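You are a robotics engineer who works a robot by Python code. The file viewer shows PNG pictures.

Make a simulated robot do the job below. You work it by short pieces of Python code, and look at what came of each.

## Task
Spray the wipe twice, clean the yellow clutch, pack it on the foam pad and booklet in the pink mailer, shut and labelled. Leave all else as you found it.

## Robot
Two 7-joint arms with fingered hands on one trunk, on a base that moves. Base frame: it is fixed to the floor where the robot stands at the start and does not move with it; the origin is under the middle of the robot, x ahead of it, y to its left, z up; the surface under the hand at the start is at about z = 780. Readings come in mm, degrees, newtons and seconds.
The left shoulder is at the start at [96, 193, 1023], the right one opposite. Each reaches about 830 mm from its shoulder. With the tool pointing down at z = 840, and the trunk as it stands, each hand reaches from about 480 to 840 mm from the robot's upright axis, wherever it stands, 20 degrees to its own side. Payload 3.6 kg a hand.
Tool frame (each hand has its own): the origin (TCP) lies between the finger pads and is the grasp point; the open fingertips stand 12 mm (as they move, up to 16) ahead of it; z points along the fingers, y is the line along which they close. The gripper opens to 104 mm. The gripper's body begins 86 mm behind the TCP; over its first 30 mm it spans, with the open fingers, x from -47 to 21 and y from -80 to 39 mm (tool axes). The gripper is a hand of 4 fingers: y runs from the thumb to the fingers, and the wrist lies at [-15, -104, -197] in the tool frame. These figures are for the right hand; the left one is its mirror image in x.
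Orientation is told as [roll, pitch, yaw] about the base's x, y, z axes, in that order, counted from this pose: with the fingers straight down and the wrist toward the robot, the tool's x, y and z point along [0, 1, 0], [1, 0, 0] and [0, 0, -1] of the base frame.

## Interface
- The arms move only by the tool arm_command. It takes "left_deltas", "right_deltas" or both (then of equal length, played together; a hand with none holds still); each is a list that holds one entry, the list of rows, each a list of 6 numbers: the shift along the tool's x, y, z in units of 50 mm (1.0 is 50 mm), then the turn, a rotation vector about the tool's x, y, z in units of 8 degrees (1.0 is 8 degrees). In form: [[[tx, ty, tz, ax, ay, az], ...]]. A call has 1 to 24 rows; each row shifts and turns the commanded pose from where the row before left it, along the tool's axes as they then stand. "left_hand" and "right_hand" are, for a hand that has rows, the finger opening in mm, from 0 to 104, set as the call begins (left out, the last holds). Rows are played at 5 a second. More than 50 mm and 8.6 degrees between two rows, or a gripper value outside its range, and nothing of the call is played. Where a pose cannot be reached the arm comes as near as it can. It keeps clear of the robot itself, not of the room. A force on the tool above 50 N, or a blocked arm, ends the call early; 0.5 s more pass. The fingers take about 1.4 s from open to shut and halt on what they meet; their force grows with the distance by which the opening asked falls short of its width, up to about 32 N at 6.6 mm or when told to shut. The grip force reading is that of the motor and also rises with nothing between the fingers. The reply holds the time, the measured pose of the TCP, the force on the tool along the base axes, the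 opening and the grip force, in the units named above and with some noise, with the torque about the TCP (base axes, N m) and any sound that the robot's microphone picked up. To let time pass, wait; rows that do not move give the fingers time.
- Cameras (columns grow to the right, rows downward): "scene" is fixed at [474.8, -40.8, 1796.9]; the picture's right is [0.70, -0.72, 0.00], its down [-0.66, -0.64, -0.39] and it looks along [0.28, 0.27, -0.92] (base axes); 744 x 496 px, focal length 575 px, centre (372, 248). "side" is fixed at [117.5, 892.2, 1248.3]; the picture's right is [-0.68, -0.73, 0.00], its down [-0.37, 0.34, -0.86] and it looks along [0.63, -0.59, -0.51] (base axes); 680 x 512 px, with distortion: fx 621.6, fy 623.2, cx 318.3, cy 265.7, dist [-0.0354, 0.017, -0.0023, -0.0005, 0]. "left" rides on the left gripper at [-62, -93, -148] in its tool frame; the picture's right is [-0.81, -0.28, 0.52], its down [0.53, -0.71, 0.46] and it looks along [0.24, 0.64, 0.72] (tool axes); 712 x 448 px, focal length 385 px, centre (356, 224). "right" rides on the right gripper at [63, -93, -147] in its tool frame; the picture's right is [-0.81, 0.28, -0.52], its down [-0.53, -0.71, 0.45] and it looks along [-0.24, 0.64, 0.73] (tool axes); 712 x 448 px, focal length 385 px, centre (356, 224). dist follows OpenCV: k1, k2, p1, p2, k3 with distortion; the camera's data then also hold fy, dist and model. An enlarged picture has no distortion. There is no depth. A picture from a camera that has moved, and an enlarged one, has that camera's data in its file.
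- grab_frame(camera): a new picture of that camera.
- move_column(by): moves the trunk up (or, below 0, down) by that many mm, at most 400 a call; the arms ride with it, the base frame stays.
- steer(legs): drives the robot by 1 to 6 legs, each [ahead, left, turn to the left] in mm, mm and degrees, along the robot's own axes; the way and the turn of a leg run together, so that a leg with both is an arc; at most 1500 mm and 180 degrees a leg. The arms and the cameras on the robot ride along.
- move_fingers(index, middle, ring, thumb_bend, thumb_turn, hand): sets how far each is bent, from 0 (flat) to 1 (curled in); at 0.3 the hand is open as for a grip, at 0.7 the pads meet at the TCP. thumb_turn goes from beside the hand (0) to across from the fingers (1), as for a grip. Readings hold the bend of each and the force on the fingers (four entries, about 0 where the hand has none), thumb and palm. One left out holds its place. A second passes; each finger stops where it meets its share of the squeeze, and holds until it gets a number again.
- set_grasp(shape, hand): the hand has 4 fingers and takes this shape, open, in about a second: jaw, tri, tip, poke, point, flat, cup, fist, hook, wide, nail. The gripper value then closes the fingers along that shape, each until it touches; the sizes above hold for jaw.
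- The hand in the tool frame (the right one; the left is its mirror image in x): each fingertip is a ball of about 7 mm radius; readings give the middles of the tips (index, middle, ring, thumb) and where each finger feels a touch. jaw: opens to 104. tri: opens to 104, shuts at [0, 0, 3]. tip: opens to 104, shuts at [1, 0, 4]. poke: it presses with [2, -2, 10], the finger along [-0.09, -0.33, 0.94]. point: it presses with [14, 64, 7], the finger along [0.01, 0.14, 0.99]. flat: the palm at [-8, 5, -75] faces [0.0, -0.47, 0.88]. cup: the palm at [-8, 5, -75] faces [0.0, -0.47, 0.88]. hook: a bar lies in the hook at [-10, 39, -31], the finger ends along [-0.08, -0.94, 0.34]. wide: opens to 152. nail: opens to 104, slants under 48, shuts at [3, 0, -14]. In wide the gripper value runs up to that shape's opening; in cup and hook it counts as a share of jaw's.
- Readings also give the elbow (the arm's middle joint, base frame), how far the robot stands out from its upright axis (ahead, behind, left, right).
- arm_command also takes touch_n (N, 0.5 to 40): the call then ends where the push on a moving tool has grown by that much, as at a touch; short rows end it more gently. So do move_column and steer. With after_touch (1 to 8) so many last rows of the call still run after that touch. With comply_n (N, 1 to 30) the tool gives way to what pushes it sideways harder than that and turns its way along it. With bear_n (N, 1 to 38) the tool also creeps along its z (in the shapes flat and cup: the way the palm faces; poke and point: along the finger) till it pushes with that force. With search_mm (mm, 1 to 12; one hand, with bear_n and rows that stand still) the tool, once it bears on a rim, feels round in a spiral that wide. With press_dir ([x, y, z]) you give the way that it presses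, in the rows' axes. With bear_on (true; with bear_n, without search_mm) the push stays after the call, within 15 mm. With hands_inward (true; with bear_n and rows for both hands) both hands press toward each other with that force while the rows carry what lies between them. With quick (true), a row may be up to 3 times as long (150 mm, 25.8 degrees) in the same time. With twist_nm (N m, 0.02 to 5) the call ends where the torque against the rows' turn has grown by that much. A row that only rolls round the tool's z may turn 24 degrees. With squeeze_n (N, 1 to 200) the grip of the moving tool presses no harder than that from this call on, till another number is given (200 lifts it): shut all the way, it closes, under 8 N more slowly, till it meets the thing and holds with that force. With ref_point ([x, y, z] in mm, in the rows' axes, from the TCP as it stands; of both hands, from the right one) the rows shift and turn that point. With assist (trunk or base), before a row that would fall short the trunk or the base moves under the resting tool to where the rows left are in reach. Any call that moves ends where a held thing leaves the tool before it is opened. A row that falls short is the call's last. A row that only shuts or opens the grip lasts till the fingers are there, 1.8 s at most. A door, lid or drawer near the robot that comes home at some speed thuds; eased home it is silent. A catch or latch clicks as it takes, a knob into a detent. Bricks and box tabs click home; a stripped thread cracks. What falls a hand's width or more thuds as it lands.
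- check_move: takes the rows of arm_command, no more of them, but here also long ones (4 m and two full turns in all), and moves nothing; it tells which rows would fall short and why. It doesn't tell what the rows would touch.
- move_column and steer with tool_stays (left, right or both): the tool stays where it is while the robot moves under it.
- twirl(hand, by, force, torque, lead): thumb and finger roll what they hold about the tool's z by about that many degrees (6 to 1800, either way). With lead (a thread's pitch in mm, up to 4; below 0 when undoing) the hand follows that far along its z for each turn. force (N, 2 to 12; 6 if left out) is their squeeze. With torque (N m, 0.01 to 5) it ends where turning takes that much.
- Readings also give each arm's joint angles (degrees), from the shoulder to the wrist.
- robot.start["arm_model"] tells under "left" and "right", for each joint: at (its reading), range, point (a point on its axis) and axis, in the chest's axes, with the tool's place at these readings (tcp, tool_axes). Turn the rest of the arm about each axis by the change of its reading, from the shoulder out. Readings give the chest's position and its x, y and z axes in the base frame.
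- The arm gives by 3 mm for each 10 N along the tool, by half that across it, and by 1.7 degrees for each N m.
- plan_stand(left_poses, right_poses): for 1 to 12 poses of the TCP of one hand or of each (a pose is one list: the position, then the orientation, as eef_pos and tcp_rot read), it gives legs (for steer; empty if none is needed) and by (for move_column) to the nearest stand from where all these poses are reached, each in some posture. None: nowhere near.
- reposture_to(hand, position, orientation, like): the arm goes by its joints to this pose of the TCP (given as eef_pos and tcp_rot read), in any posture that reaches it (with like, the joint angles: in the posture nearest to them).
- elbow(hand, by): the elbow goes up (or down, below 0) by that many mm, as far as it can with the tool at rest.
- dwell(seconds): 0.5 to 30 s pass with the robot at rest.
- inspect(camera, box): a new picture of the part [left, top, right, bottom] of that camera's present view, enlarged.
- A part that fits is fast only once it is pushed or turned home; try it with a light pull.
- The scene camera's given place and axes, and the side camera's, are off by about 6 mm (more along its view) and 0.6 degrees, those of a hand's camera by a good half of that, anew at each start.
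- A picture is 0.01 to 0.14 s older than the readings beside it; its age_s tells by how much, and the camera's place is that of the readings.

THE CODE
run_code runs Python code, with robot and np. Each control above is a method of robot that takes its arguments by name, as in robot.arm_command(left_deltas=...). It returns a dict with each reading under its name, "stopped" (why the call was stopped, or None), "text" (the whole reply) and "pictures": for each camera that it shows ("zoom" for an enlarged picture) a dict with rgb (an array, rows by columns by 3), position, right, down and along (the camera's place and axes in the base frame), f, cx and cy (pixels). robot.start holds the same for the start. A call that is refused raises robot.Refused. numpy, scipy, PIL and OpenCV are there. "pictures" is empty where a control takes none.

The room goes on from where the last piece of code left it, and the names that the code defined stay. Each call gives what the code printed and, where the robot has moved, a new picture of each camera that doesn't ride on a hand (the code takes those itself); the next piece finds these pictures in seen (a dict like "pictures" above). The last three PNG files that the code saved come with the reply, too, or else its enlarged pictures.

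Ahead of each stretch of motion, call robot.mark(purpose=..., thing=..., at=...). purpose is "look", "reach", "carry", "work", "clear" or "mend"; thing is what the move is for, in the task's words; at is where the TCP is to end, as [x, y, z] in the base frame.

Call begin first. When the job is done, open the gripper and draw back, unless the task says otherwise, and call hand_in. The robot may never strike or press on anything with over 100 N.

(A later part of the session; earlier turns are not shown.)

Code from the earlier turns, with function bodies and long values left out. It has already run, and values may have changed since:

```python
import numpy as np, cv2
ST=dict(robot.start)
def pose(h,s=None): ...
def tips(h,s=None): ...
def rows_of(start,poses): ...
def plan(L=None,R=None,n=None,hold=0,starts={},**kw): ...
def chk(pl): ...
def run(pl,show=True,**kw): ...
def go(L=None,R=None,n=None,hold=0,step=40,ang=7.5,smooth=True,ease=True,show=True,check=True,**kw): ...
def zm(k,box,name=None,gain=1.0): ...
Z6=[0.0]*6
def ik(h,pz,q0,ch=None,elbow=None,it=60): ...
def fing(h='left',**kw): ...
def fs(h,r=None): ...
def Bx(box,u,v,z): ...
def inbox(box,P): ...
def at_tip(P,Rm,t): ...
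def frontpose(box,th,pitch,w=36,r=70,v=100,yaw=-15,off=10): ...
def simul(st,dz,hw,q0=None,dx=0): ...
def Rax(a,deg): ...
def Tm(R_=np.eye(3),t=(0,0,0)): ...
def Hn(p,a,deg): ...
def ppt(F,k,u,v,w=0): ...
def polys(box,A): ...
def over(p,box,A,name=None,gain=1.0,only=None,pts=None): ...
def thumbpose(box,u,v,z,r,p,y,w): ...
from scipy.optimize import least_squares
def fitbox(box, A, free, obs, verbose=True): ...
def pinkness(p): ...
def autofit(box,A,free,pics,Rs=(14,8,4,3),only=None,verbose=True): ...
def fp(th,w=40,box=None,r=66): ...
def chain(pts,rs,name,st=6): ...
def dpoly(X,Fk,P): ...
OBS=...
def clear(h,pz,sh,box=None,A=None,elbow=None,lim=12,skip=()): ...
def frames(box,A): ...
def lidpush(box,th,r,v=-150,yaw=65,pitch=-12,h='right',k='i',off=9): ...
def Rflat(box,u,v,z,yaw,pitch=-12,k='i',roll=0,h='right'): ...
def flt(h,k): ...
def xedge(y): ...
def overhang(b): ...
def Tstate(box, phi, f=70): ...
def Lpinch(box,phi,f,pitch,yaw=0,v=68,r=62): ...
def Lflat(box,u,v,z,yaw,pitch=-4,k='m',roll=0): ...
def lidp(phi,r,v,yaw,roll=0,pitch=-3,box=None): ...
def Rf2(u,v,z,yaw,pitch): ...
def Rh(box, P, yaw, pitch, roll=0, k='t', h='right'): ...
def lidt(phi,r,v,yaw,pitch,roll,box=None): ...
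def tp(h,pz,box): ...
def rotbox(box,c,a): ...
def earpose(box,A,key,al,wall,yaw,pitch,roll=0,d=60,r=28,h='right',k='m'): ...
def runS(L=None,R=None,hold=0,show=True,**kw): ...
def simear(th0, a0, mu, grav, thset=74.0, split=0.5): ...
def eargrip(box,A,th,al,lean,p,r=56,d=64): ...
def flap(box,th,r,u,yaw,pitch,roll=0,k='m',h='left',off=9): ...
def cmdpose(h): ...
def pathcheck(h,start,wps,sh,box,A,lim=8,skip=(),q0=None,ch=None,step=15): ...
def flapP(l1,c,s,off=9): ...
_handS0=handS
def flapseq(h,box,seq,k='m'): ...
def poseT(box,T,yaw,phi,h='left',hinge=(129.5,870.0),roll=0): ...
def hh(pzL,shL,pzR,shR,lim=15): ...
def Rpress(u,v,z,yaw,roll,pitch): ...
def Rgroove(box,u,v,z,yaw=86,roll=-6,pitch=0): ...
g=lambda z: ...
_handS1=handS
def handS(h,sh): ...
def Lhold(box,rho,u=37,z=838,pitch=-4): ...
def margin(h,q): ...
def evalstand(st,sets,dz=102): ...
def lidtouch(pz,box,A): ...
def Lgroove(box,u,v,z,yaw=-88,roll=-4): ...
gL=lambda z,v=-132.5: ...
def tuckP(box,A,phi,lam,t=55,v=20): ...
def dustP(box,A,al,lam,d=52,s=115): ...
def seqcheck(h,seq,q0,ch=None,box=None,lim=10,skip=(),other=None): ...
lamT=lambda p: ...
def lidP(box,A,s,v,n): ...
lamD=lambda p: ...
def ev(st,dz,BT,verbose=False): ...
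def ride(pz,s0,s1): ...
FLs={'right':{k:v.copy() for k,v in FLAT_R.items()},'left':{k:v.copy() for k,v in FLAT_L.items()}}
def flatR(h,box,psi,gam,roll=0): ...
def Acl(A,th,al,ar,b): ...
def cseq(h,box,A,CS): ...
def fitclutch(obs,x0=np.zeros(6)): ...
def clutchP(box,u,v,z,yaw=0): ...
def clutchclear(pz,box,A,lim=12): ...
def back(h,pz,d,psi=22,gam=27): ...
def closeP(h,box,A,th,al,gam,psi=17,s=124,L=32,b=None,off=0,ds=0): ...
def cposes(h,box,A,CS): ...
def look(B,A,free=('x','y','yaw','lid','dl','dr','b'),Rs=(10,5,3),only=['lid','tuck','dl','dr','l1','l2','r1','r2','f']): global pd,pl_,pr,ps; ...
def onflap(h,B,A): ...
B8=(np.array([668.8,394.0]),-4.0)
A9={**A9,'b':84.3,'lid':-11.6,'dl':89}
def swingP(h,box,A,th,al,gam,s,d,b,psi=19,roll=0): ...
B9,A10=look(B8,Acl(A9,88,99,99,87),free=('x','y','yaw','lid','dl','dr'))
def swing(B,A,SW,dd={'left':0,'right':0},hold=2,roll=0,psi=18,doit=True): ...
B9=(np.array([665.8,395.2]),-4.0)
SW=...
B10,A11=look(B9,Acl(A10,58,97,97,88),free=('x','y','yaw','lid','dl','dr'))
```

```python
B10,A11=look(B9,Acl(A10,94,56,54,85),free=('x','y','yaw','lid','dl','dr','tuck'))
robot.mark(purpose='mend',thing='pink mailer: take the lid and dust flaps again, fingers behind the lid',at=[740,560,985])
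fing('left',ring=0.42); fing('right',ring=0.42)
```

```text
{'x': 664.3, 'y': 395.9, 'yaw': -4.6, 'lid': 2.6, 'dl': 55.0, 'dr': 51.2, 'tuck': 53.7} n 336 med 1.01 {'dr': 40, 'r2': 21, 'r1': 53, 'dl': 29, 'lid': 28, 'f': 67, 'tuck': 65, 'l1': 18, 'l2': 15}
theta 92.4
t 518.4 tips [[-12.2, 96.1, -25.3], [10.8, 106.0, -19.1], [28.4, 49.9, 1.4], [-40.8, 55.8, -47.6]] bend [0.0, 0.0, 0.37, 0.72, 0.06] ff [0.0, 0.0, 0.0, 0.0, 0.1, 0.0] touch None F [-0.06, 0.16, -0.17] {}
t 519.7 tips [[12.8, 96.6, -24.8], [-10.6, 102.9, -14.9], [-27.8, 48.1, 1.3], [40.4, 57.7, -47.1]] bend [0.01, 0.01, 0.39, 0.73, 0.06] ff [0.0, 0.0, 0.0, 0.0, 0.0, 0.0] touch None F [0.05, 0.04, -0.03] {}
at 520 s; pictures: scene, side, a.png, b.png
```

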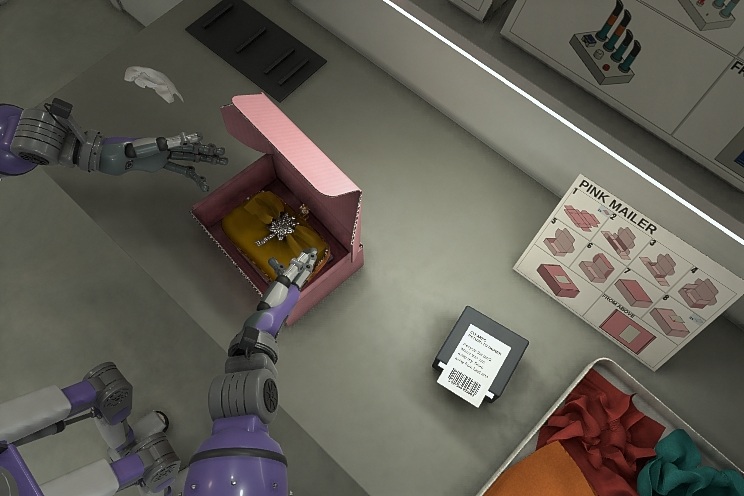

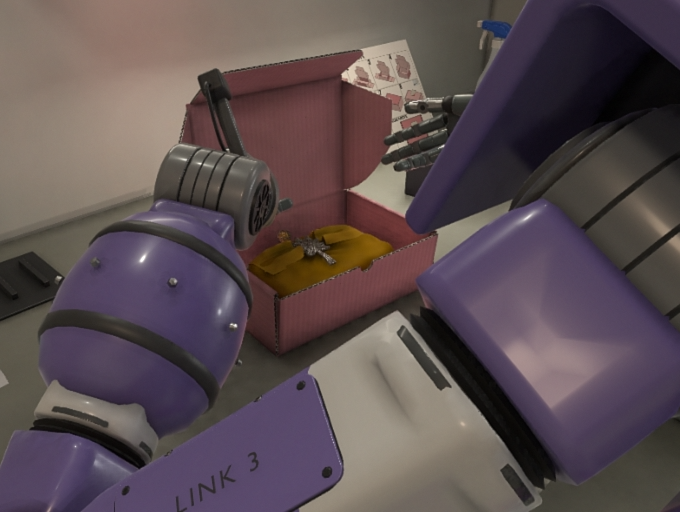

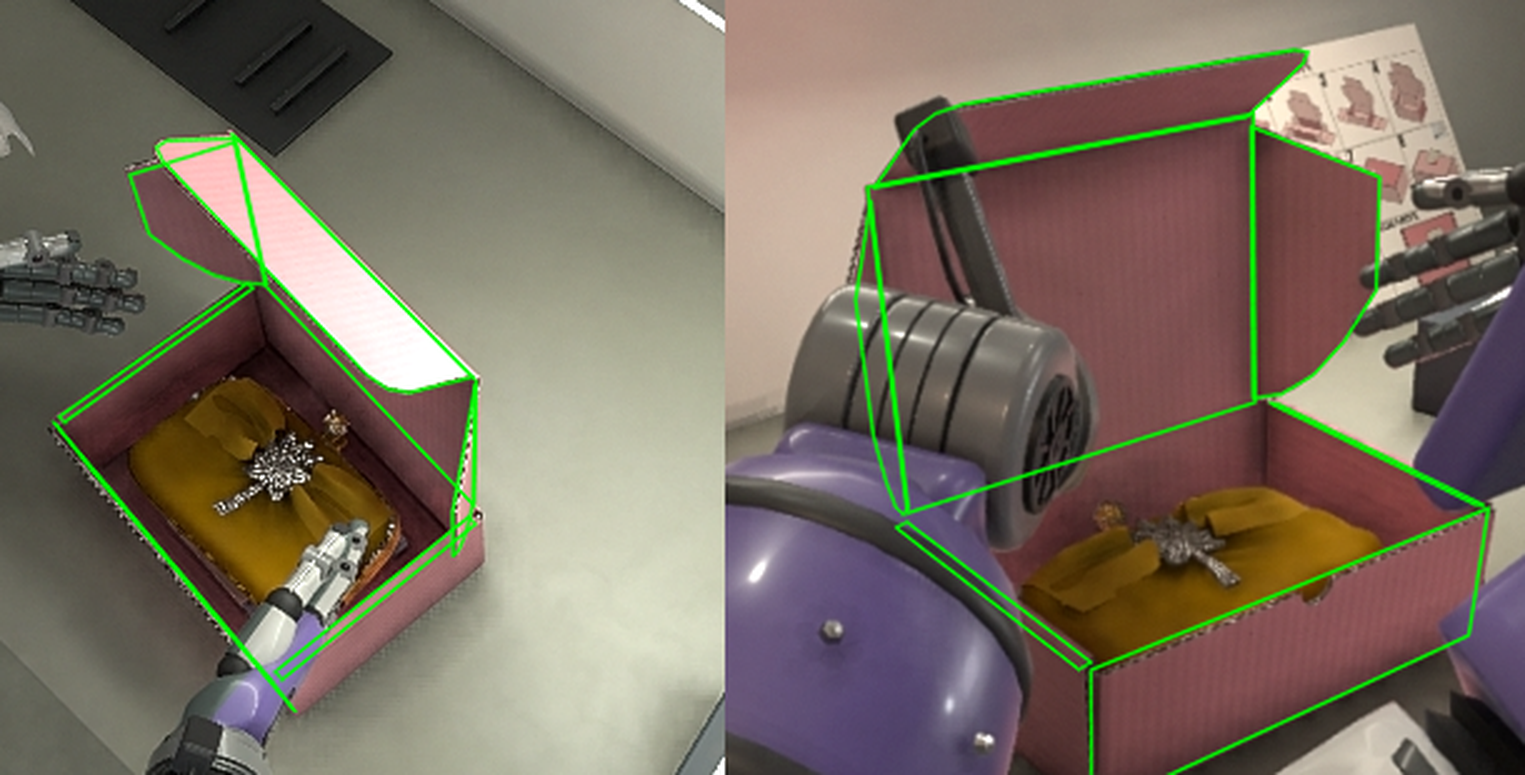

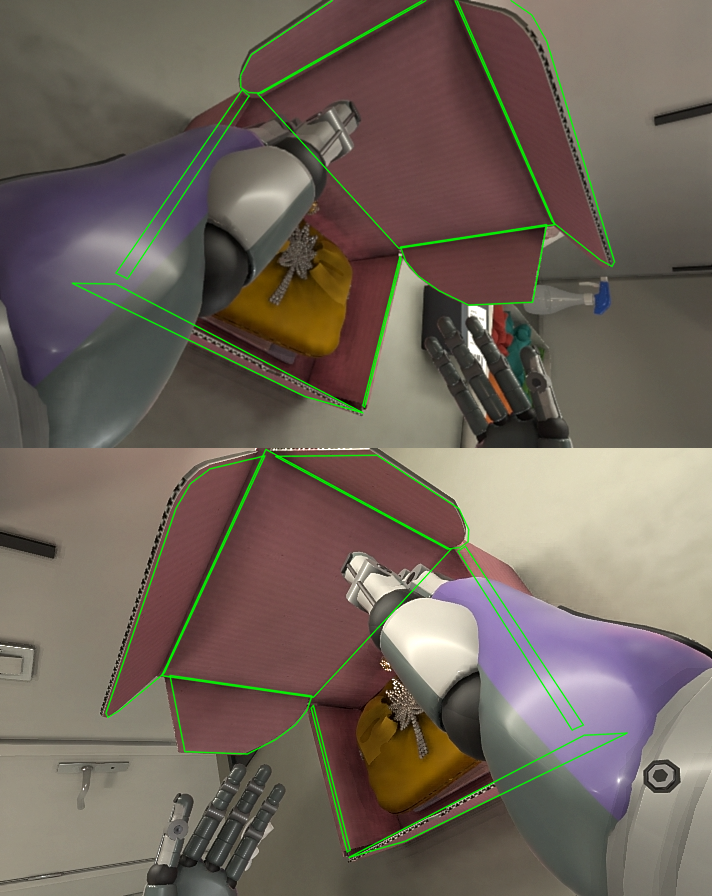

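```python
B10=(np.array([664.6,395.6]),-4.3)
def settips():
    for h in('left','right'): FLs[h]=dict(zip('imrt',np.array(ST[h+'_fingertips'],float)))
settips()
def handS(h,sh):
    if isinstance(sh,str) and sh=='K':
        X,N=_handS0(h,'flat'); t=FLs[h]['r']; x=t[0]
        E=np.array([s[:4] for s in chain([(x,29,-77),(x,t[1]*0.35+29,-40),(x,t[1]+4,-16),t],[10,10,9,6.5],'r')])
        return np.r_[X[N!='r'],E],np.r_[N[N!='r'],['r']*len(E)]
    return _handS2(h,sh)
import types
_src='''
def _handS2(h,sh):
    if isinstance(sh,str) and sh=='W':
        X,N=_handS0(h,'flat'); E=np.array([s[:4] for s in chain([(2,-35,-81),(1,-55,-55),(1,-74,-28),(1.9,-82.3,-11)],[17,12,10,7.5],'t')]); E[:,0]*=1 if h=='right' else -1
        return np.r_[X[N!='t'],E],np.r_[N[N!='t'],['t']*len(E)]
    return _handS1(h,sh)
'''
exec(_src)
MCP={'i':(8,28,-76),'m':(-11,31,-78)}
def forkinfo(h,pz,box,A):
    k='dl' if h=='left' else 'dr'; sg=1 if h=='left' else -1; F=frames(box,A); Fl=F['lid']; Ff=F[k]; o={}
    for x in 'mi':
        a=pz[0]+pz[1]@(np.array(MCP[x])*[-sg,1,1]); b=pz[0]+pz[1]@FLs[h][x]
        a=(a-Fl[:3,3])@Fl[:3,:3]; b=(b-Fl[:3,3])@Fl[:3,:3]; a[1]*=sg; b[1]*=sg
        e=(b-a)/np.linalg.norm(b-a); c=np.array([121.,-1.5]); e2=e[1:]; t=((c-a[1:])@e2)/(e2@e2); P=a+t*e; nn=np.array([-e2[1],e2[0]])/np.linalg.norm(e2)
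        o[x]=((P[1:]-c)@nn-1.5,np.linalg.norm(b-a)-t,P[0]-172)
    r=(pz[0]+pz[1]@FLs[h]['r']-Ff[:3,3])@Ff[:3,:3]
    o['r']=(-(r[2]+3),abs(r[1])-121,r[0]-172); return o
def forkP(h,box,A,th,al,psi,gam,s0,b,gap=0,roll=0):
    A_={**A,'b':b,'lid':180-th-b,'dl':al,'dr':al}; Rm,f,m=flatR(h,box,psi,gam,roll); sg=1 if h=='left' else -1
    x0=ppt(frames(box,A_),'lid',172+s0,sg*121,-10)-Rm@FLs[h]['m']
    def res(x):
        o=forkinfo(h,(x,Rm),box,A_); return [o['m'][0]-7.5-gap,o['r'][0]-5.8,o['m'][2]-s0]
    return (least_squares(res,x0).x,Rm)
def showfork(h,box,A,FS,q0=None,ch=None):
    q=np.array(q0 if q0 is not None else ST[h+'_joint angles'],float); out=[]
    for th,al,psi,gam,s0,b,gap in FS:
        pz=forkP(h,box,A,th,al,psi,gam,s0,b,gap); A_=Acl(A,th,al,al,b); o=forkinfo(h,pz,box,A_); q,e,a,pts=ik(h,pz,q,ch,it=80); out.append(pz)
        print(th,al,psi,gam,'| overlap %.0f idx gap %.0f ring d %.0f s %.0f'%(o['m'][1],o['i'][0]-7.5,o['r'][1],o['r'][2]),'q',np.round(q),'err',round(e+a),'wr',np.round(pts[5]),'el',np.round(pts[3]),[c for c in clear(h,pz,'K',box,A_,pts[3],lim=14) if not c.startswith(('lid:m','dl:m','dr:m','dl:r','dr:r'))])
    return out
FS=[(92,55,42,12,112,85,8),(92,75,44,12,112,85,3),(90,90,48,12,112,85,0),(82,97,52,8,112,87,0),(70,98,52,2,111,88,0),(58,98,52,-4,110,88,0),(46,98,52,-10,109,88,0),(36,98,52,-15,108,88,0)]
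for h in('left','right'): showfork(h,B10,A11,FS)
```

```text
92 55 42 12 | overlap -110 idx gap 14 ring d 152 s 117 q [ 54.  52. -11.  92. 130. -61.  32.] err 0 wr [ 587.  844. 1019.] el [307. 889. 958.] []
92 75 44 12 | overlap -27 idx gap 6 ring d 78 s 108 q [ 66.  42. -22.  85. 124. -59.  32.] err 0 wr [ 637.  777. 1007.] el [361. 843. 948.] []
90 90 48 12 | overlap 1 idx gap 3 ring d 60 s 108 q [ 71.  38. -25.  78. 124. -63.  29.] err 0 wr [ 661.  761. 1001.] el [382. 820. 949.] ['lid:i 6', 'dl:i 6']
82 97 52 8 | overlap 13 idx gap 4 ring d 53 s 111 q [ 70.  36. -24.  76. 126. -67.  23.] err 0 wr [664. 759. 988.] el [383. 813. 943.] ['lid:i 5', 'dl:i 5']
70 98 52 2 | overlap 13 idx gap 6 ring d 53 s 116 q [ 64.  37. -21.  82. 127. -66.  16.] err 0 wr [639. 760. 971.] el [360. 821. 927.] ['lid:i 6', 'dl:i 7']
58 98 52 -4 | overlap 13 idx gap 8 ring d 52 s 122 q [ 58.  37. -18.  85. 127. -65.   9.] err 0 wr [619. 761. 950.] el [339. 824. 913.] ['lid:i 8', 'dl:i 9']
46 98 52 -10 | overlap 13 idx gap 10 ring d 50 s 127 q [ 53.  36. -15.  87. 128. -66.  -0.] err 0 wr [602. 763. 925.] el [320. 822. 899.] ['lid:i 10', 'dl:i 11']
36 98 52 -15 | overlap 12 idx gap 12 ring d 48 s 131 q [ 49.  35. -14.  86. 128. -67.  -8.] err 0 wr [592. 764. 901.] el [307. 817. 889.] ['lid:i 12', 'dl:i 13']
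92 55 42 12 | overlap -79 idx gap 22 ring d 114 s 112 q [ 85.  65. -59.  77. 164. -59.   8.] err 0 wr [ 548.  -19. 1013.] el [ 261.  -11. 1047.] []
92 75 44 12 | overlap -21 idx gap 12 ring d 65 s 107 q [ 88.  56. -61.  73. 160. -57.   9.] err 0 wr [ 588.   23. 1005.] el [ 300.   12. 1033.] []
90 90 48 12 | overlap 0 idx gap 8 ring d 51 s 107 q [ 90.  51. -61.  67. 160. -63.   9.] err 0 wr [ 611.   32. 1000.] el [ 323.   28. 1029.] ['lid:i 10', 'dr:i 10']
82 97 52 8 | overlap 10 idx gap 9 ring d 46 s 110 q [ 89.  50. -60.  65. 160. -67.   3.] err 0 wr [612.  33. 988.] el [ 325.   32. 1022.] ['lid:i 9', 'dr:i 10']
70 98 52 2 | overlap 11 idx gap 11 ring d 46 s 115 q [ 83.  53. -58.  72. 162. -64.  -5.] err 0 wr [588.  35. 971.] el [ 302.   21. 1013.] ['lid:i 11', 'dr:i 12']
58 98 52 -4 | overlap 11 idx gap 13 ring d 45 s 119 q [ 77.  55. -55.  76. 163. -63. -14.] err 0 wr [568.  37. 950.] el [ 284.   16. 1003.] ['lid:i 13', 'dr:i 14']
46 98 52 -10 | overlap 10 idx gap 15 ring d 44 s 124 q [ 72.  56. -52.  77. 164. -64. -23.] err 0 wr [551.  38. 925.] el [270.  15. 990.] []
36 98 52 -15 | overlap 10 idx gap 16 ring d 42 s 128 q [ 67.  55. -50.  77. 164. -65. -30.] err 0 wr [540.  38. 902.] el [262.  19. 978.] []
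at 520 s; pictures: none, as the robot has not moved
```

```python
TRUE={h:{k:v.copy() for k,v in FLs[h].items()} for h in FLs}
FLs['left']['m']=np.array([10.9,106.5,-20.]); FLs['right']['m']=np.array([-10.6,106.5,-20.])
def forkP(h,box,A,th,al,psi,gam,sr,b,gap=0,roll=0):
    A_={**A,'b':b,'lid':180-th-b,'dl':al,'dr':al}; Rm,f,m=flatR(h,box,psi,gam,roll); sg=1 if h=='left' else -1
    x0=ppt(frames(box,A_),'lid',172+sr,sg*121,-10)-Rm@FLs[h]['m']
    def res(x):
        o=forkinfo(h,(x,Rm),box,A_); return [o['m'][0]-7.5-gap,o['r'][0]-5.8,o['r'][2]-sr]
    return (least_squares(res,x0).x,Rm)
def ringP(h,box,A,th,al,psi,gam,s,d,b,off=0):
    k='dl' if h=='left' else 'dr'; sg=1 if h=='left' else -1
    F=frames(box,{**A,'b':b,'lid':180-th-b,k:al})[k]; Rm,f,m=flatR(h,box,psi,gam)
    return at_tip((F@np.array([172+s,sg*(121+d),-3-5.8-off,1]))[:3],Rm,FLs[h]['r'])
FS=[(88,97,53,10,124,85.5,0),(80,98,53,6,123,87,0),(72,98,53,2,122,88,0),(64,98,53,-2,121,88,0),(56,98,53,-6,120.5,88,0),(48,98,53,-10,120,88,0),(42,98,53,-13,120,88,0),(36,98,53,-16,120,88,0)]
APP={}
for h in('left','right'):
    P=showfork(h,B10,A11,FS); d=forkinfo(h,P[0],B10,Acl(A11,88,97,97,85.5))['r'][1]; a0=A11['dl' if h=='left' else 'dr']
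    ap=[(92.4,a0,44,13,125,d,85,12),(92.4,a0,44,13,125,d,85,0),(92.4,64,45,13,125,d,85,0),(92,74,47,12,125,d,85,0),(91,83,49,12,124.5,d,85,0),(90,91,51,11,124,d,85,0)]
    APP[h]=[ringP(h,B10,A11,*c) for c in ap]+[P[0]]
    for c,pz in zip(ap,APP[h]):
        o=forkinfo(h,pz,B10,Acl(A11,c[0],c[1],c[1],85)); print(c[1],np.round(inbox(B10,pz[0]+pz[1]@FLs[h]['r'])),np.round(inbox(B10,pz[0]+pz[1]@FLs[h]['m'])),'gap %.0f ov %.0f'%(o['m'][0]-7.5,o['m'][1]),clear(h,pz,'K',B10,Acl(A11,c[0],c[1],c[1],85),lim=10))
    print('now',np.round(inbox(B10,tips(h))))
```

```text
88 97 53 10 | overlap 13 idx gap 2 ring d 53 s 124 q [ 75.  35. -24.  72. 125. -70.  26.] err 0 wr [ 681.  758. 1009.] el [400. 805. 956.] ['lid:i 2', 'dl:i 3']
80 98 53 6 | overlap 14 idx gap 3 ring d 53 s 123 q [ 70.  36. -22.  77. 126. -68.  22.] err 0 wr [661. 759. 995.] el [382. 813. 943.] ['lid:i 4', 'dl:i 4']
72 98 53 2 | overlap 14 idx gap 5 ring d 53 s 122 q [ 65.  37. -20.  81. 126. -67.  17.] err 0 wr [644. 760. 980.] el [365. 819. 930.] ['lid:i 5', 'dl:i 6']
64 98 53 -2 | overlap 14 idx gap 6 ring d 53 s 121 q [ 61.  37. -19.  83. 127. -67.  12.] err 0 wr [631. 761. 962.] el [351. 820. 919.] ['lid:i 6', 'dl:i 7']
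56 98 53 -6 | overlap 14 idx gap 8 ring d 52 s 120 q [ 57.  36. -17.  84. 127. -67.   6.] err 0 wr [620. 762. 943.] el [339. 819. 909.] ['lid:i 8', 'dl:i 9']
48 98 53 -10 | overlap 13 idx gap 9 ring d 51 s 120 q [ 55.  35. -16.  84. 127. -68.  -1.] err 0 wr [612. 763. 924.] el [329. 816. 900.] ['lid:i 9', 'dl:i 10']
42 98 53 -13 | overlap 13 idx gap 10 ring d 50 s 120 q [ 53.  34. -15.  83. 127. -69.  -6.] err 0 wr [608. 763. 909.] el [323. 812. 894.] ['lid:i 10', 'dl:i 11']
36 98 53 -16 | overlap 13 idx gap 11 ring d 49 s 120 q [ 52.  33. -14.  82. 127. -70. -11.] err 0 wr [605. 764. 894.] el [318. 808. 888.] ['clutch:fore 11', 'lid:i 11', 'dl:i 12']
54.99617047769713 [ 69. 167. 990.] [137. 170. 993.] gap 48 ov -18 []
54.99617047769713 [ 62. 158. 991.] [130. 160. 993.] gap 37 ov -14 ['dl:r -1']
64 [ 57. 151. 991.] [125. 152. 994.] gap 28 ov -12 ['dl:r -1']
74 [ 51. 143. 991.] [120. 141. 995.] gap 18 ov -7 ['dl:r -1']
83 [ 46. 135. 990.] [115. 131. 993.] gap 10 ov -0 ['dl:r -1']
91 [ 43. 127. 988.] [111. 121. 993.] gap 4 ov 7 ['lid:i 6', 'lid:m 4', 'dl:i 6', 'dl:m 5', 'dl:r -1']
now [[   1.  124.  967.]
 [  -2.  119.  942.]
 [ -61.   89.  957.]
 [ -21.  138. 1015.]]
88 97 53 10 | overlap 9 idx gap 2 ring d 51 s 124 q [ 92.  48. -59.  62. 158. -70.   8.] err 0 wr [ 625.   31. 1009.] el [ 336.   38. 1029.] ['lid:i 2', 'dr:i 3']
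80 98 53 6 | overlap 10 idx gap 4 ring d 51 s 123 q [ 87.  51. -57.  68. 159. -67.   3.] err 0 wr [605.  34. 995.] el [ 317.   27. 1021.] ['lid:i 4', 'dr:i 4']
72 98 53 2 | overlap 10 idx gap 5 ring d 51 s 122 q [ 83.  53. -56.  73. 160. -65.  -3.] err 0 wr [588.  35. 979.] el [ 301.   21. 1013.] ['lid:i 5', 'dr:i 6']
64 98 53 -2 | overlap 10 idx gap 6 ring d 51 s 121 q [ 79.  54. -54.  75. 161. -65.  -9.] err 0 wr [575.  36. 962.] el [ 289.   18. 1005.] ['lid:i 7', 'dr:i 7']
56 98 53 -6 | overlap 10 idx gap 8 ring d 50 s 120 q [ 75.  55. -53.  76. 162. -65. -16.] err 0 wr [564.  37. 943.] el [280.  17. 996.] ['lid:i 8', 'dr:i 9']
48 98 53 -10 | overlap 10 idx gap 9 ring d 49 s 120 q [ 72.  54. -51.  76. 163. -66. -22.] err 0 wr [556.  37. 924.] el [274.  19. 987.] ['lid:i 9', 'dr:i 10']
42 98 53 -13 | overlap 9 idx gap 10 ring d 48 s 120 q [ 70.  54. -51.  75. 163. -67. -27.] err 0 wr [551.  37. 909.] el [271.  22. 980.] ['lid:i 10', 'dr:i 11']
36 98 53 -16 | overlap 9 idx gap 11 ring d 47 s 120 q [ 68.  53. -50.  73. 163. -68. -32.] err 0 wr [548.  37. 894.] el [270.  25. 973.] ['lid:i 11', 'dr:i 12']
51.17290430971585 [  74. -168.  990.] [ 138. -173.  993.] gap 51 ov -21 []
51.17290430971585 [  66. -159.  991.] [ 130. -163.  993.] gap 39 ov -17 ['dr:r -1']
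64 [  59. -150.  991.] [ 123. -153.  994.] gap 27 ov -14 ['dr:r -1']
74 [  53. -142.  991.] [ 118. -143.  995.] gap 17 ov -10 ['dr:r -1']
83 [  48. -135.  990.] [ 113. -134.  993.] gap 10 ov -3 ['dr:r -1']
91 [  45. -127.  988.] [ 109. -124.  993.] gap 4 ov 3 ['lid:i 7', 'lid:m 4', 'dr:i 7', 'dr:m 4', 'dr:r -1']
now [[   3. -124.  970.]
 [  -3. -115.  946.]
 [ -56.  -90.  958.]
 [ -19. -139. 1016.]]
at 520 s; pictures: none, as the robot has not moved
```

```python
OBS.pop('clutch',None); OBS['wipe']=((685,790,780),(750,940,812))
PSI={'left':57,'right':60}; WAY={}
for h in('left','right'):
    sg=1 if h=='left' else -1; ps_=PSI[h]
    P0=forkP(h,B10,A11,88,97,ps_,10,124,85.5); o=forkinfo(h,P0,B10,Acl(A11,88,97,97,85.5)); d=o['r'][1]; a0=A11['dl' if h=='left' else 'dr']; print(o)
    ap=[(92.4,a0,ps_-11,13,125,d,85,10),(92.4,a0,ps_-10,13,125,d,85,0),(92.4,64,ps_-8,13,125,d,85,0),(92,74,ps_-6,12,125,d,85,0),(91,83,ps_-4,12,124.5,d,85,0),(90,91,ps_-2,11,124,d,85,0)]
    APP[h]=[ringP(h,B10,A11,*c) for c in ap]+[P0]
    R1=flatR(h,B10,27,25)[0]; R2=flatR(h,B10,39,17)[0]
    WAY[h]=[at_tip(Bx(B10,-36,sg*158,970),R1,FLs[h]['r']),at_tip(Bx(B10,30,sg*186,985),R2,FLs[h]['r']),APP[h][0]]
    sv=FLs[h]; FLs[h]=TRUE[h]; pathcheck(h,pose(h),WAY[h],'K',B10,A11,lim=12); FLs[h]=sv
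pl=plan(L=WAY['left'],R=WAY['right'],step=36); t=chk(pl)['text']
full={h+'_deltas':[pl[h+'_deltas'][0]+rows_of(APP[h][0],APP[h][1:]+[forkP(h,B10,A11,c[0],c[1],PSI[h],*c[3:]) for c in FS[1:]])] for h in('left','right')}; chk(full);
```

```text
{'m': (np.float64(7.500000000482586), np.float64(16.79816100091078), np.float64(129.5171845027641)), 'i': (np.float64(9.648915936502904), np.float64(7.499955046427971), np.float64(152.37537447434676)), 'r': (np.float64(5.799999998850735), np.float64(51.75294528207519), np.float64(124.00000000903032))}
(4, [-66.0, 154.0, 1014.0], 0, ['dl:m 12'])
(5, [-57.0, 165.0, 1016.0], 0, ['dl:m 11'])
(10, [9.0, 193.0, 1026.0], 0, ['dl:r 12'])
(11, [23.0, 187.0, 1027.0], 0, ['dl:r 10'])
(12, [35.0, 178.0, 1028.0], 0, ['dl:r 9'])
left end q [ 77.5  36.5 -22.7  66.9 122.5 -69.6  29.7]
{'m': (np.float64(7.500000000000007), np.float64(15.573441210430587), np.float64(129.24921971825944)), 'i': (np.float64(9.735439247926953), np.float64(6.76998902017165), np.float64(152.42564537624617)), 'r': (np.float64(5.799999999999979), np.float64(48.74446716493037), np.float64(124.0))}
(6, [-55.0, -176.0, 1019.0], 1, ['dr:m 11'])
(11, [11.0, -194.0, 1026.0], 0, ['dr:r 6'])
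(12, [25.0, -190.0, 1027.0], 0, ['dr:r 9'])
(13, [37.0, -183.0, 1027.0], 0, ['dr:r 9'])
right end q [100.   45.1 -67.5  46.1 162.  -76.    8.2]
7 rows: every row is in reach
left fingertips at the last pose, as now bent (base frame): [[813.0, 559.0, 1018.0], [814.0, 550.0, 994.0], [747.0, 556.0, 992.0], [791.0, 594.0, 1053.0]]
right fingertips at the last pose, as now bent (base frame): [[786.0, 213.0, 1016.0], [785.0, 224.0, 993.0], [725.0, 224.0, 989.0], [762.0, 179.0, 1051.0]]
20 rows: every row is in reach
left fingertips at the last pose, as now bent (base frame): [[686.0, 513.0, 952.0], [697.0, 502.0, 932.0], [641.0, 520.0, 898.0], [657.0, 554.0, 973.0]]
right fingertips at the last pose, as now bent (base frame): [[663.0, 276.0, 951.0], [672.0, 287.0, 929.0], [622.0, 275.0, 897.0], [632.0, 238.0, 973.0]]
at 520 s; pictures: scene, side
```

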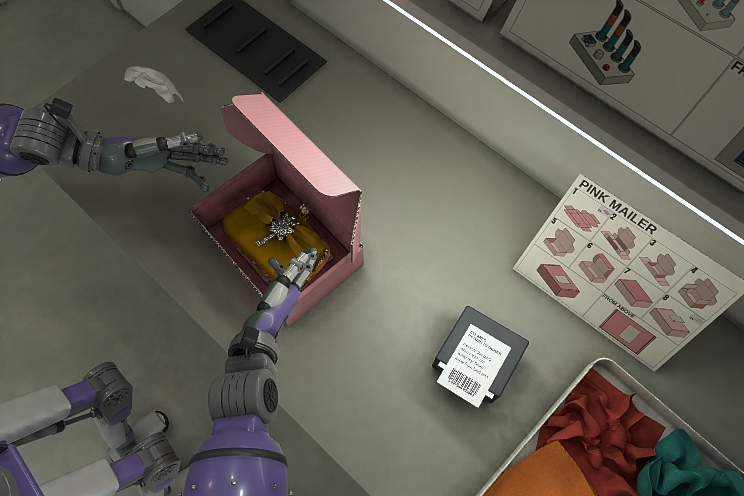

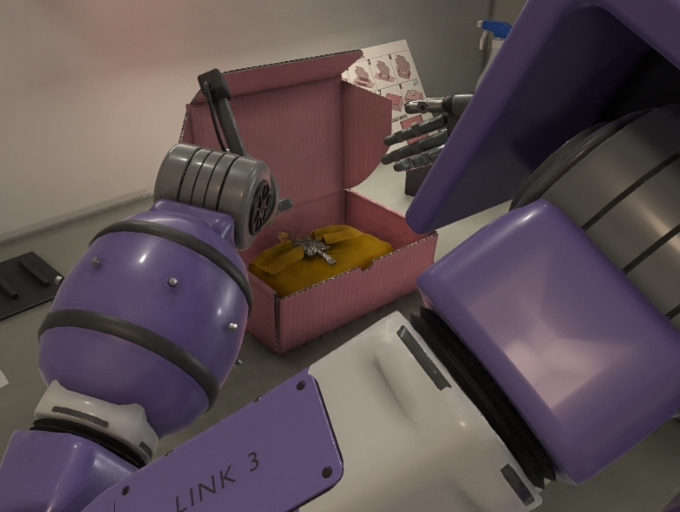

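```python
for h in('left','right'):
    sg=1 if h=='left' else -1
    WAY[h][0]=at_tip(Bx(B10,-38,sg*162,970),flatR(h,B10,27,25)[0],FLs[h]['r']); WAY[h][1]=at_tip(Bx(B10,32,sg*192,985),flatR(h,B10,39,17)[0],FLs[h]['r'])
go(L=WAY['left'],R=WAY['right'],n=10); fs('left'); fs('right')
B11,A12=look(B10,A11,free=('lid','dl','dr'),Rs=(6,4,3))
settips()
for h in('left','right'): print({k:np.round(v,1).tolist() for k,v in forkinfo(h,pose(h),B11,A12).items()})
```

```text
t 522.3 stopped None base [90.9, 470.4, -5.1] chest [149.0, 463.8, 1136.4]
  left [714.4, 569.9, 1030.6] [-94.1, 12.3, -22.5] F [-0.4, 0.3, 0.0] w 38.9 g 0.0 ff [0.0, 0.0, 0.0, 0.0, 0.0, 0.1] q [77.5, 36.0, -21.7, 67.0, 121.5, -69.8, 30.4] el [403.5, 811.8, 965.8]
  right [687.1, 208.9, 1028.4] [94.6, 12.1, 17.3] F [0.2, -0.3, 0.6] w 38.9 g 0.1 ff [0.0, 0.0, 0.0, 0.1, 0.0, 0.0] q [94.7, 42.8, -52.2, 45.8, 149.6, -78.5, 13.1] el [360.4, 56.3, 1033.3]
  extra {"left joints allow a turn about the tool's z of": [60.0, -70.0], "right joints allow a turn about the tool's z of": [50.0, -40.0], 'stops so far': 1}
t 522.3 tips [[-12.2, 96.1, -25.3], [10.8, 106.0, -19.1], [28.9, 43.6, 0.1], [-40.8, 55.8, -47.6]] bend [0.0, 0.0, 0.42, 0.72, 0.06] ff [0.0, 0.0, 0.0, 0.0, 0.0, 0.1] touch None F None {}
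t 522.3 tips [[12.8, 96.6, -24.8], [-10.6, 102.9, -14.9], [-28.2, 44.4, -0.2], [40.4, 57.7, -47.1]] bend [0.01, 0.01, 0.42, 0.73, 0.06] ff [0.0, 0.0, 0.0, 0.1, 0.0, 0.0] touch None F None {}
{'lid': 2.7, 'dl': 51.6, 'dr': 51.6} n 319 med 1.19 {'dr': 38, 'r2': 23, 'r1': 42, 'dl': 35, 'lid': 41, 'f': 22, 'tuck': 69, 'l1': 27, 'l2': 22}
theta 92.3
{'m': [52.5, -15.0, 132.0], 'i': [55.6, -22.3, 156.2], 'r': [13.1, 50.9, 127.8]}
{'m': [44.8, -21.6, 130.7], 'i': [54.4, -26.1, 154.8], 'r': [16.8, 53.8, 126.3]}
at 522 s; pictures: scene, side, a.png, b.png
```

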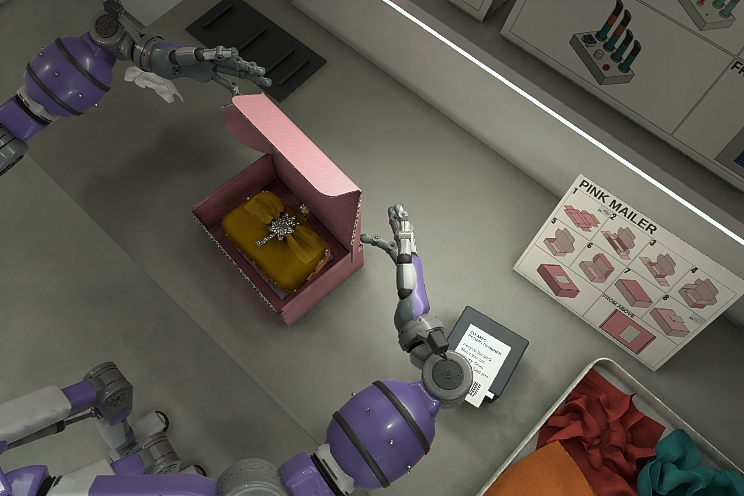

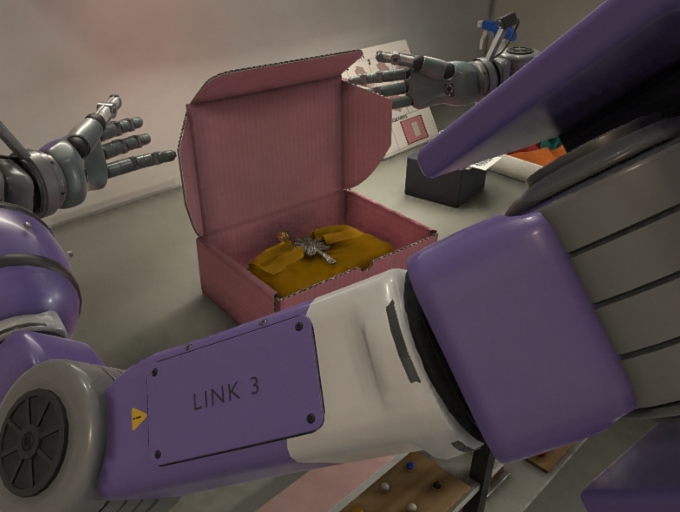

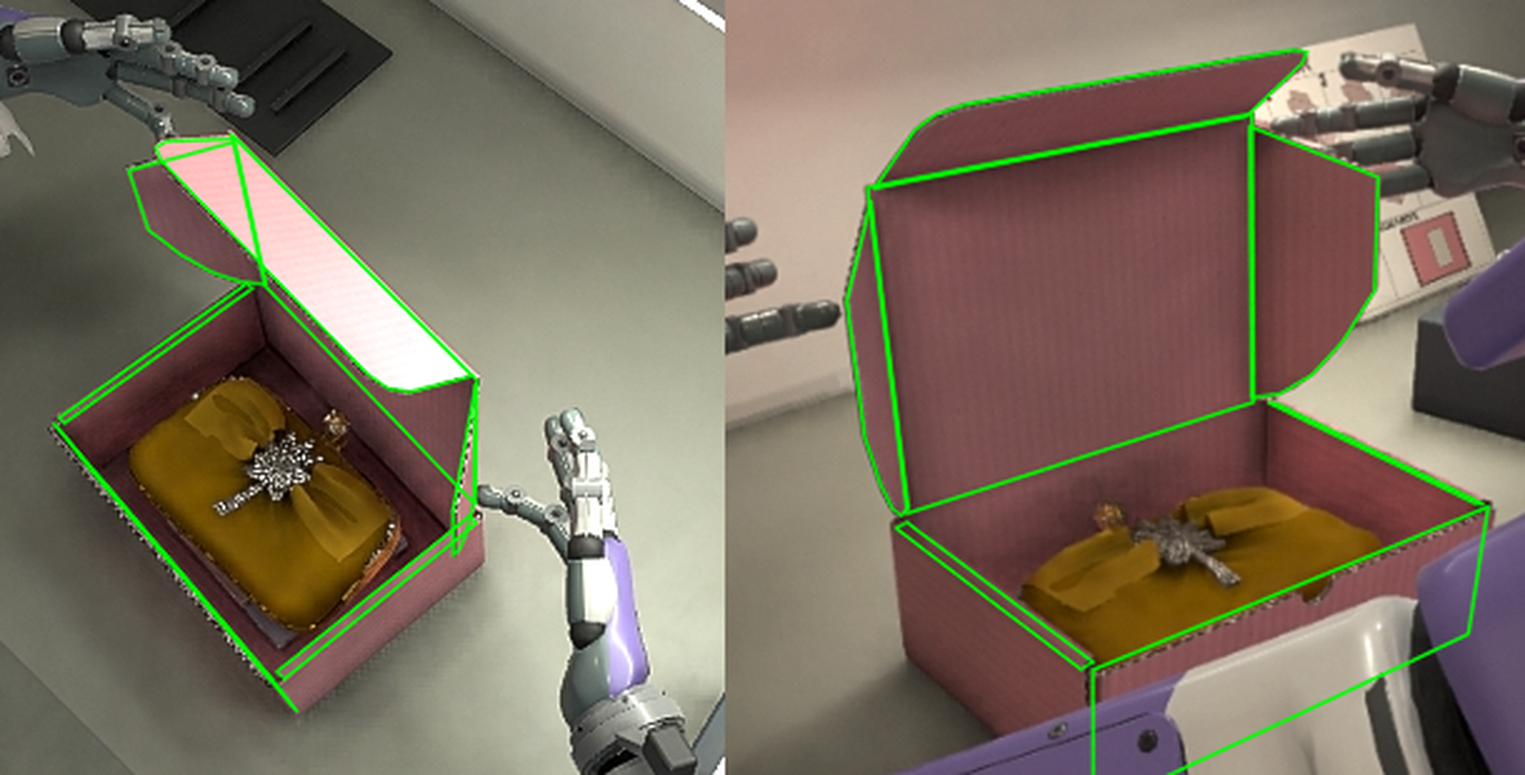

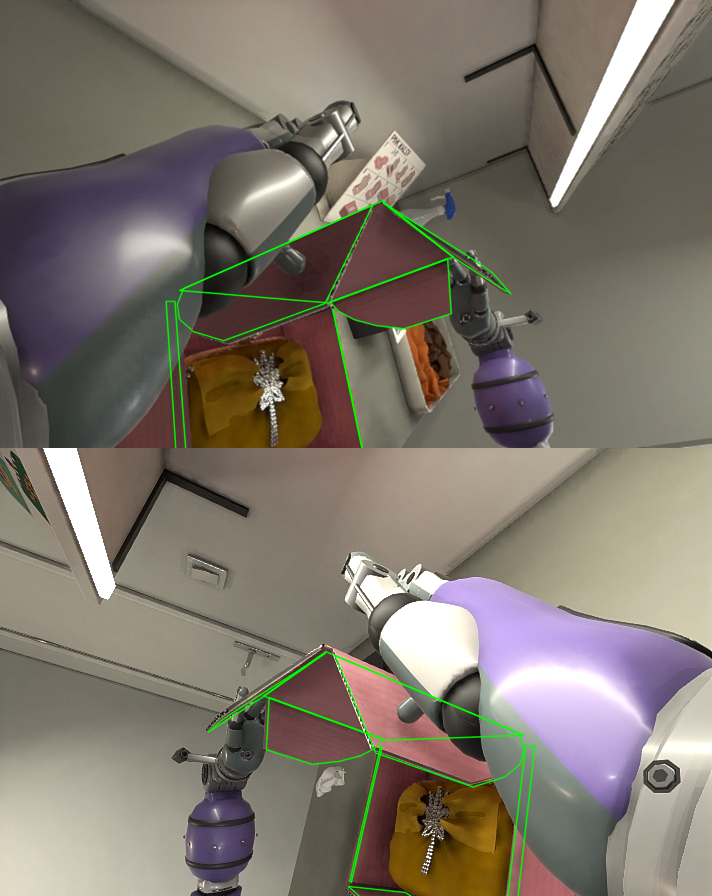

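```python
def loadtips():
    settips(); FLs['left']['m']=np.array([10.9,106.5,-20.]); FLs['right']['m']=np.array([-10.6,106.5,-20.])
loadtips(); PSI={'left':56,'right':56}; rows={}
for h in('left','right'):
    ps_=PSI[h]; P0=forkP(h,B11,A12,88,97,ps_,10,124,85.5); o=forkinfo(h,P0,B11,Acl(A12,88,97,97,85.5)); d=o['r'][1]; print({k:np.round(v,1).tolist() for k,v in o.items()})
    ap=[(92.4,52,ps_-8,13,125.5,d-2,85,0),(92.4,63,ps_-7,13,125.5,d-2,85,0),(92,74,ps_-5,12,125,d-1.5,85,0),(91,83,ps_-3,12,124.5,d-1,85,0),(90,91,ps_-1.5,11,124,d,85,0)]
    S=[ringP(h,B11,A12,*c) for c in ap]+[P0,forkP(h,B11,A12,84,98,ps_,8,123.3,86.5),forkP(h,B11,A12,80,98,ps_,6,122.7,87)]
    rows[h+'_deltas']=[rows_of(pose(h),S)+[Z6]*2]; print([np.round(inbox(B11,pz[0]+pz[1]@FLs[h]['r'])).tolist() for pz in [pose(h)]+S])
robot.mark(purpose='work',thing='pink mailer: hold the dust flaps in and swing the lid down',at=[float(x) for x in forkP('left',B11,A12,36,98,56,-16,120,88)[0]])
t=chk(rows)['text']
if t.startswith('every'): run(rows); fs('left'); fs('right')
B12,A13=look(B11,Acl(A12,80,97,97,87),free=('x','y','yaw','lid','dl','dr'))
settips()
for h in('left','right'): print({k:np.round(v,1).tolist() for k,v in forkinfo(h,pose(h),B12,A13).items()})
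```

```text
{'m': [7.5, 15.9, 129.5], 'i': [9.6, 6.7, 152.4], 'r': [5.8, 52.1, 124.0]}
[[71.0, 164.0, 993.0], [67.0, 158.0, 991.0], [60.0, 150.0, 991.0], [54.0, 142.0, 991.0], [49.0, 134.0, 990.0], [44.0, 127.0, 988.0], [39.0, 122.0, 986.0], [29.0, 121.0, 981.0], [20.0, 121.0, 976.0]]
{'m': [7.5, 15.7, 129.2], 'i': [9.6, 7.2, 152.4], 'r': [5.8, 51.3, 124.0]}
[[71.0, -169.0, 992.0], [67.0, -157.0, 991.0], [61.0, -150.0, 991.0], [55.0, -142.0, 991.0], [49.0, -134.0, 990.0], [45.0, -127.0, 988.0], [39.0, -122.0, 986.0], [30.0, -121.0, 982.0], [21.0, -121.0, 976.0]]
10 rows: every row is in reach
left fingertips at the last pose, as now bent (base frame): [[755.0, 510.0, 1009.0], [758.0, 499.0, 985.0], [694.0, 516.0, 975.0], [736.0, 549.0, 1040.0]]
right fingertips at the last pose, as now bent (base frame): [[737.0, 271.0, 1008.0], [738.0, 283.0, 985.0], [676.0, 273.0, 975.0], [714.0, 235.0, 1040.0]]
t 524.7 stopped None base [91.0, 470.3, -5.1] chest [149.4, 463.8, 1136.3]
  left [659.6, 540.6, 1007.3] [-92.5, 5.5, -32.0] F [-0.2, 2.4, -1.0] w 38.9 g 1.5 ff [0.0, 0.1, 2.1, 0.1, 0.0, 0.0] q [71.8, 33.5, -20.3, 72.2, 124.2, -74.6, 21.4] el [391.4, 801.2, 943.7]
  right [639.1, 255.2, 1008.4] [92.8, 5.5, 23.1] F [0.5, -2.4, 1.6] w 38.9 g 1.8 ff [0.0, 1.0, 2.1, 0.1, 0.0, 0.0] q [79.8, 42.8, -36.4, 63.5, 141.7, -76.2, 11.5] el [327.2, 53.4, 983.2]
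  extra {'left_mean force': [0.18, 2.21, -0.28], 'left_touch': [None, None, [23.0, 46.7, 9.3], None], 'right_mean force': [0.72, -2.16, 0.68], 'right_touch': [None, [-11.9, 84.9, -22.4], [-23.2, 46.7, 8.5], None], "left joints allow a turn about the tool's z of": [70.0, -90.0], "right joints allow a turn about the tool's z of": [80.0, -60.0], 'stops so far': 1}
t 524.7 tips [[-12.2, 96.1, -25.3], [10.8, 106.0, -19.1], [27.0, 43.8, 2.1], [-40.8, 55.8, -47.6]] bend [0.0, 0.0, 0.41, 0.72, 0.06] ff [0.0, 0.1, 2.1, 0.1, 0.0, 0.0] touch [None, None, [23.0, 46.7, 9.3], None] F [0.18, 2.21, -0.28] {}
t 524.7 tips [[12.8, 96.6, -24.8], [-9.6, 104.1, -16.4], [-27.3, 44.3, 2.4], [40.4, 57.7, -47.1]] bend [0.01, 0.0, 0.41, 0.73, 0.06] ff [0.0, 1.0, 2.1, 0.1, 0.0, 0.0] touch [None, [-11.9, 84.9, -22.4], [-23.2, 46.7, 8.5], None] F [0.72, -2.16, 0.68] {}
{'x': 664.8, 'y': 395.7, 'yaw': -4.5, 'lid': 15.6, 'dl': 82.5, 'dr': 101.9} n 322 med 1.01 {'dr': 25, 'r2': 18, 'r1': 29, 'dl': 24, 'lid': 73, 'f': 32, 'tuck': 85, 'l1': 28, 'l2': 8}
theta 77.4
{'m': [11.5, 15.2, 122.2], 'i': [16.8, 7.4, 144.6], 'r': [-6.7, 48.6, 125.6]}
{'m': [10.3, 18.0, 124.8], 'i': [17.8, 10.9, 145.9], 'r': [6.7, 45.9, 125.9]}
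at 525 s; pictures: scene, side, a.png, b.png
```

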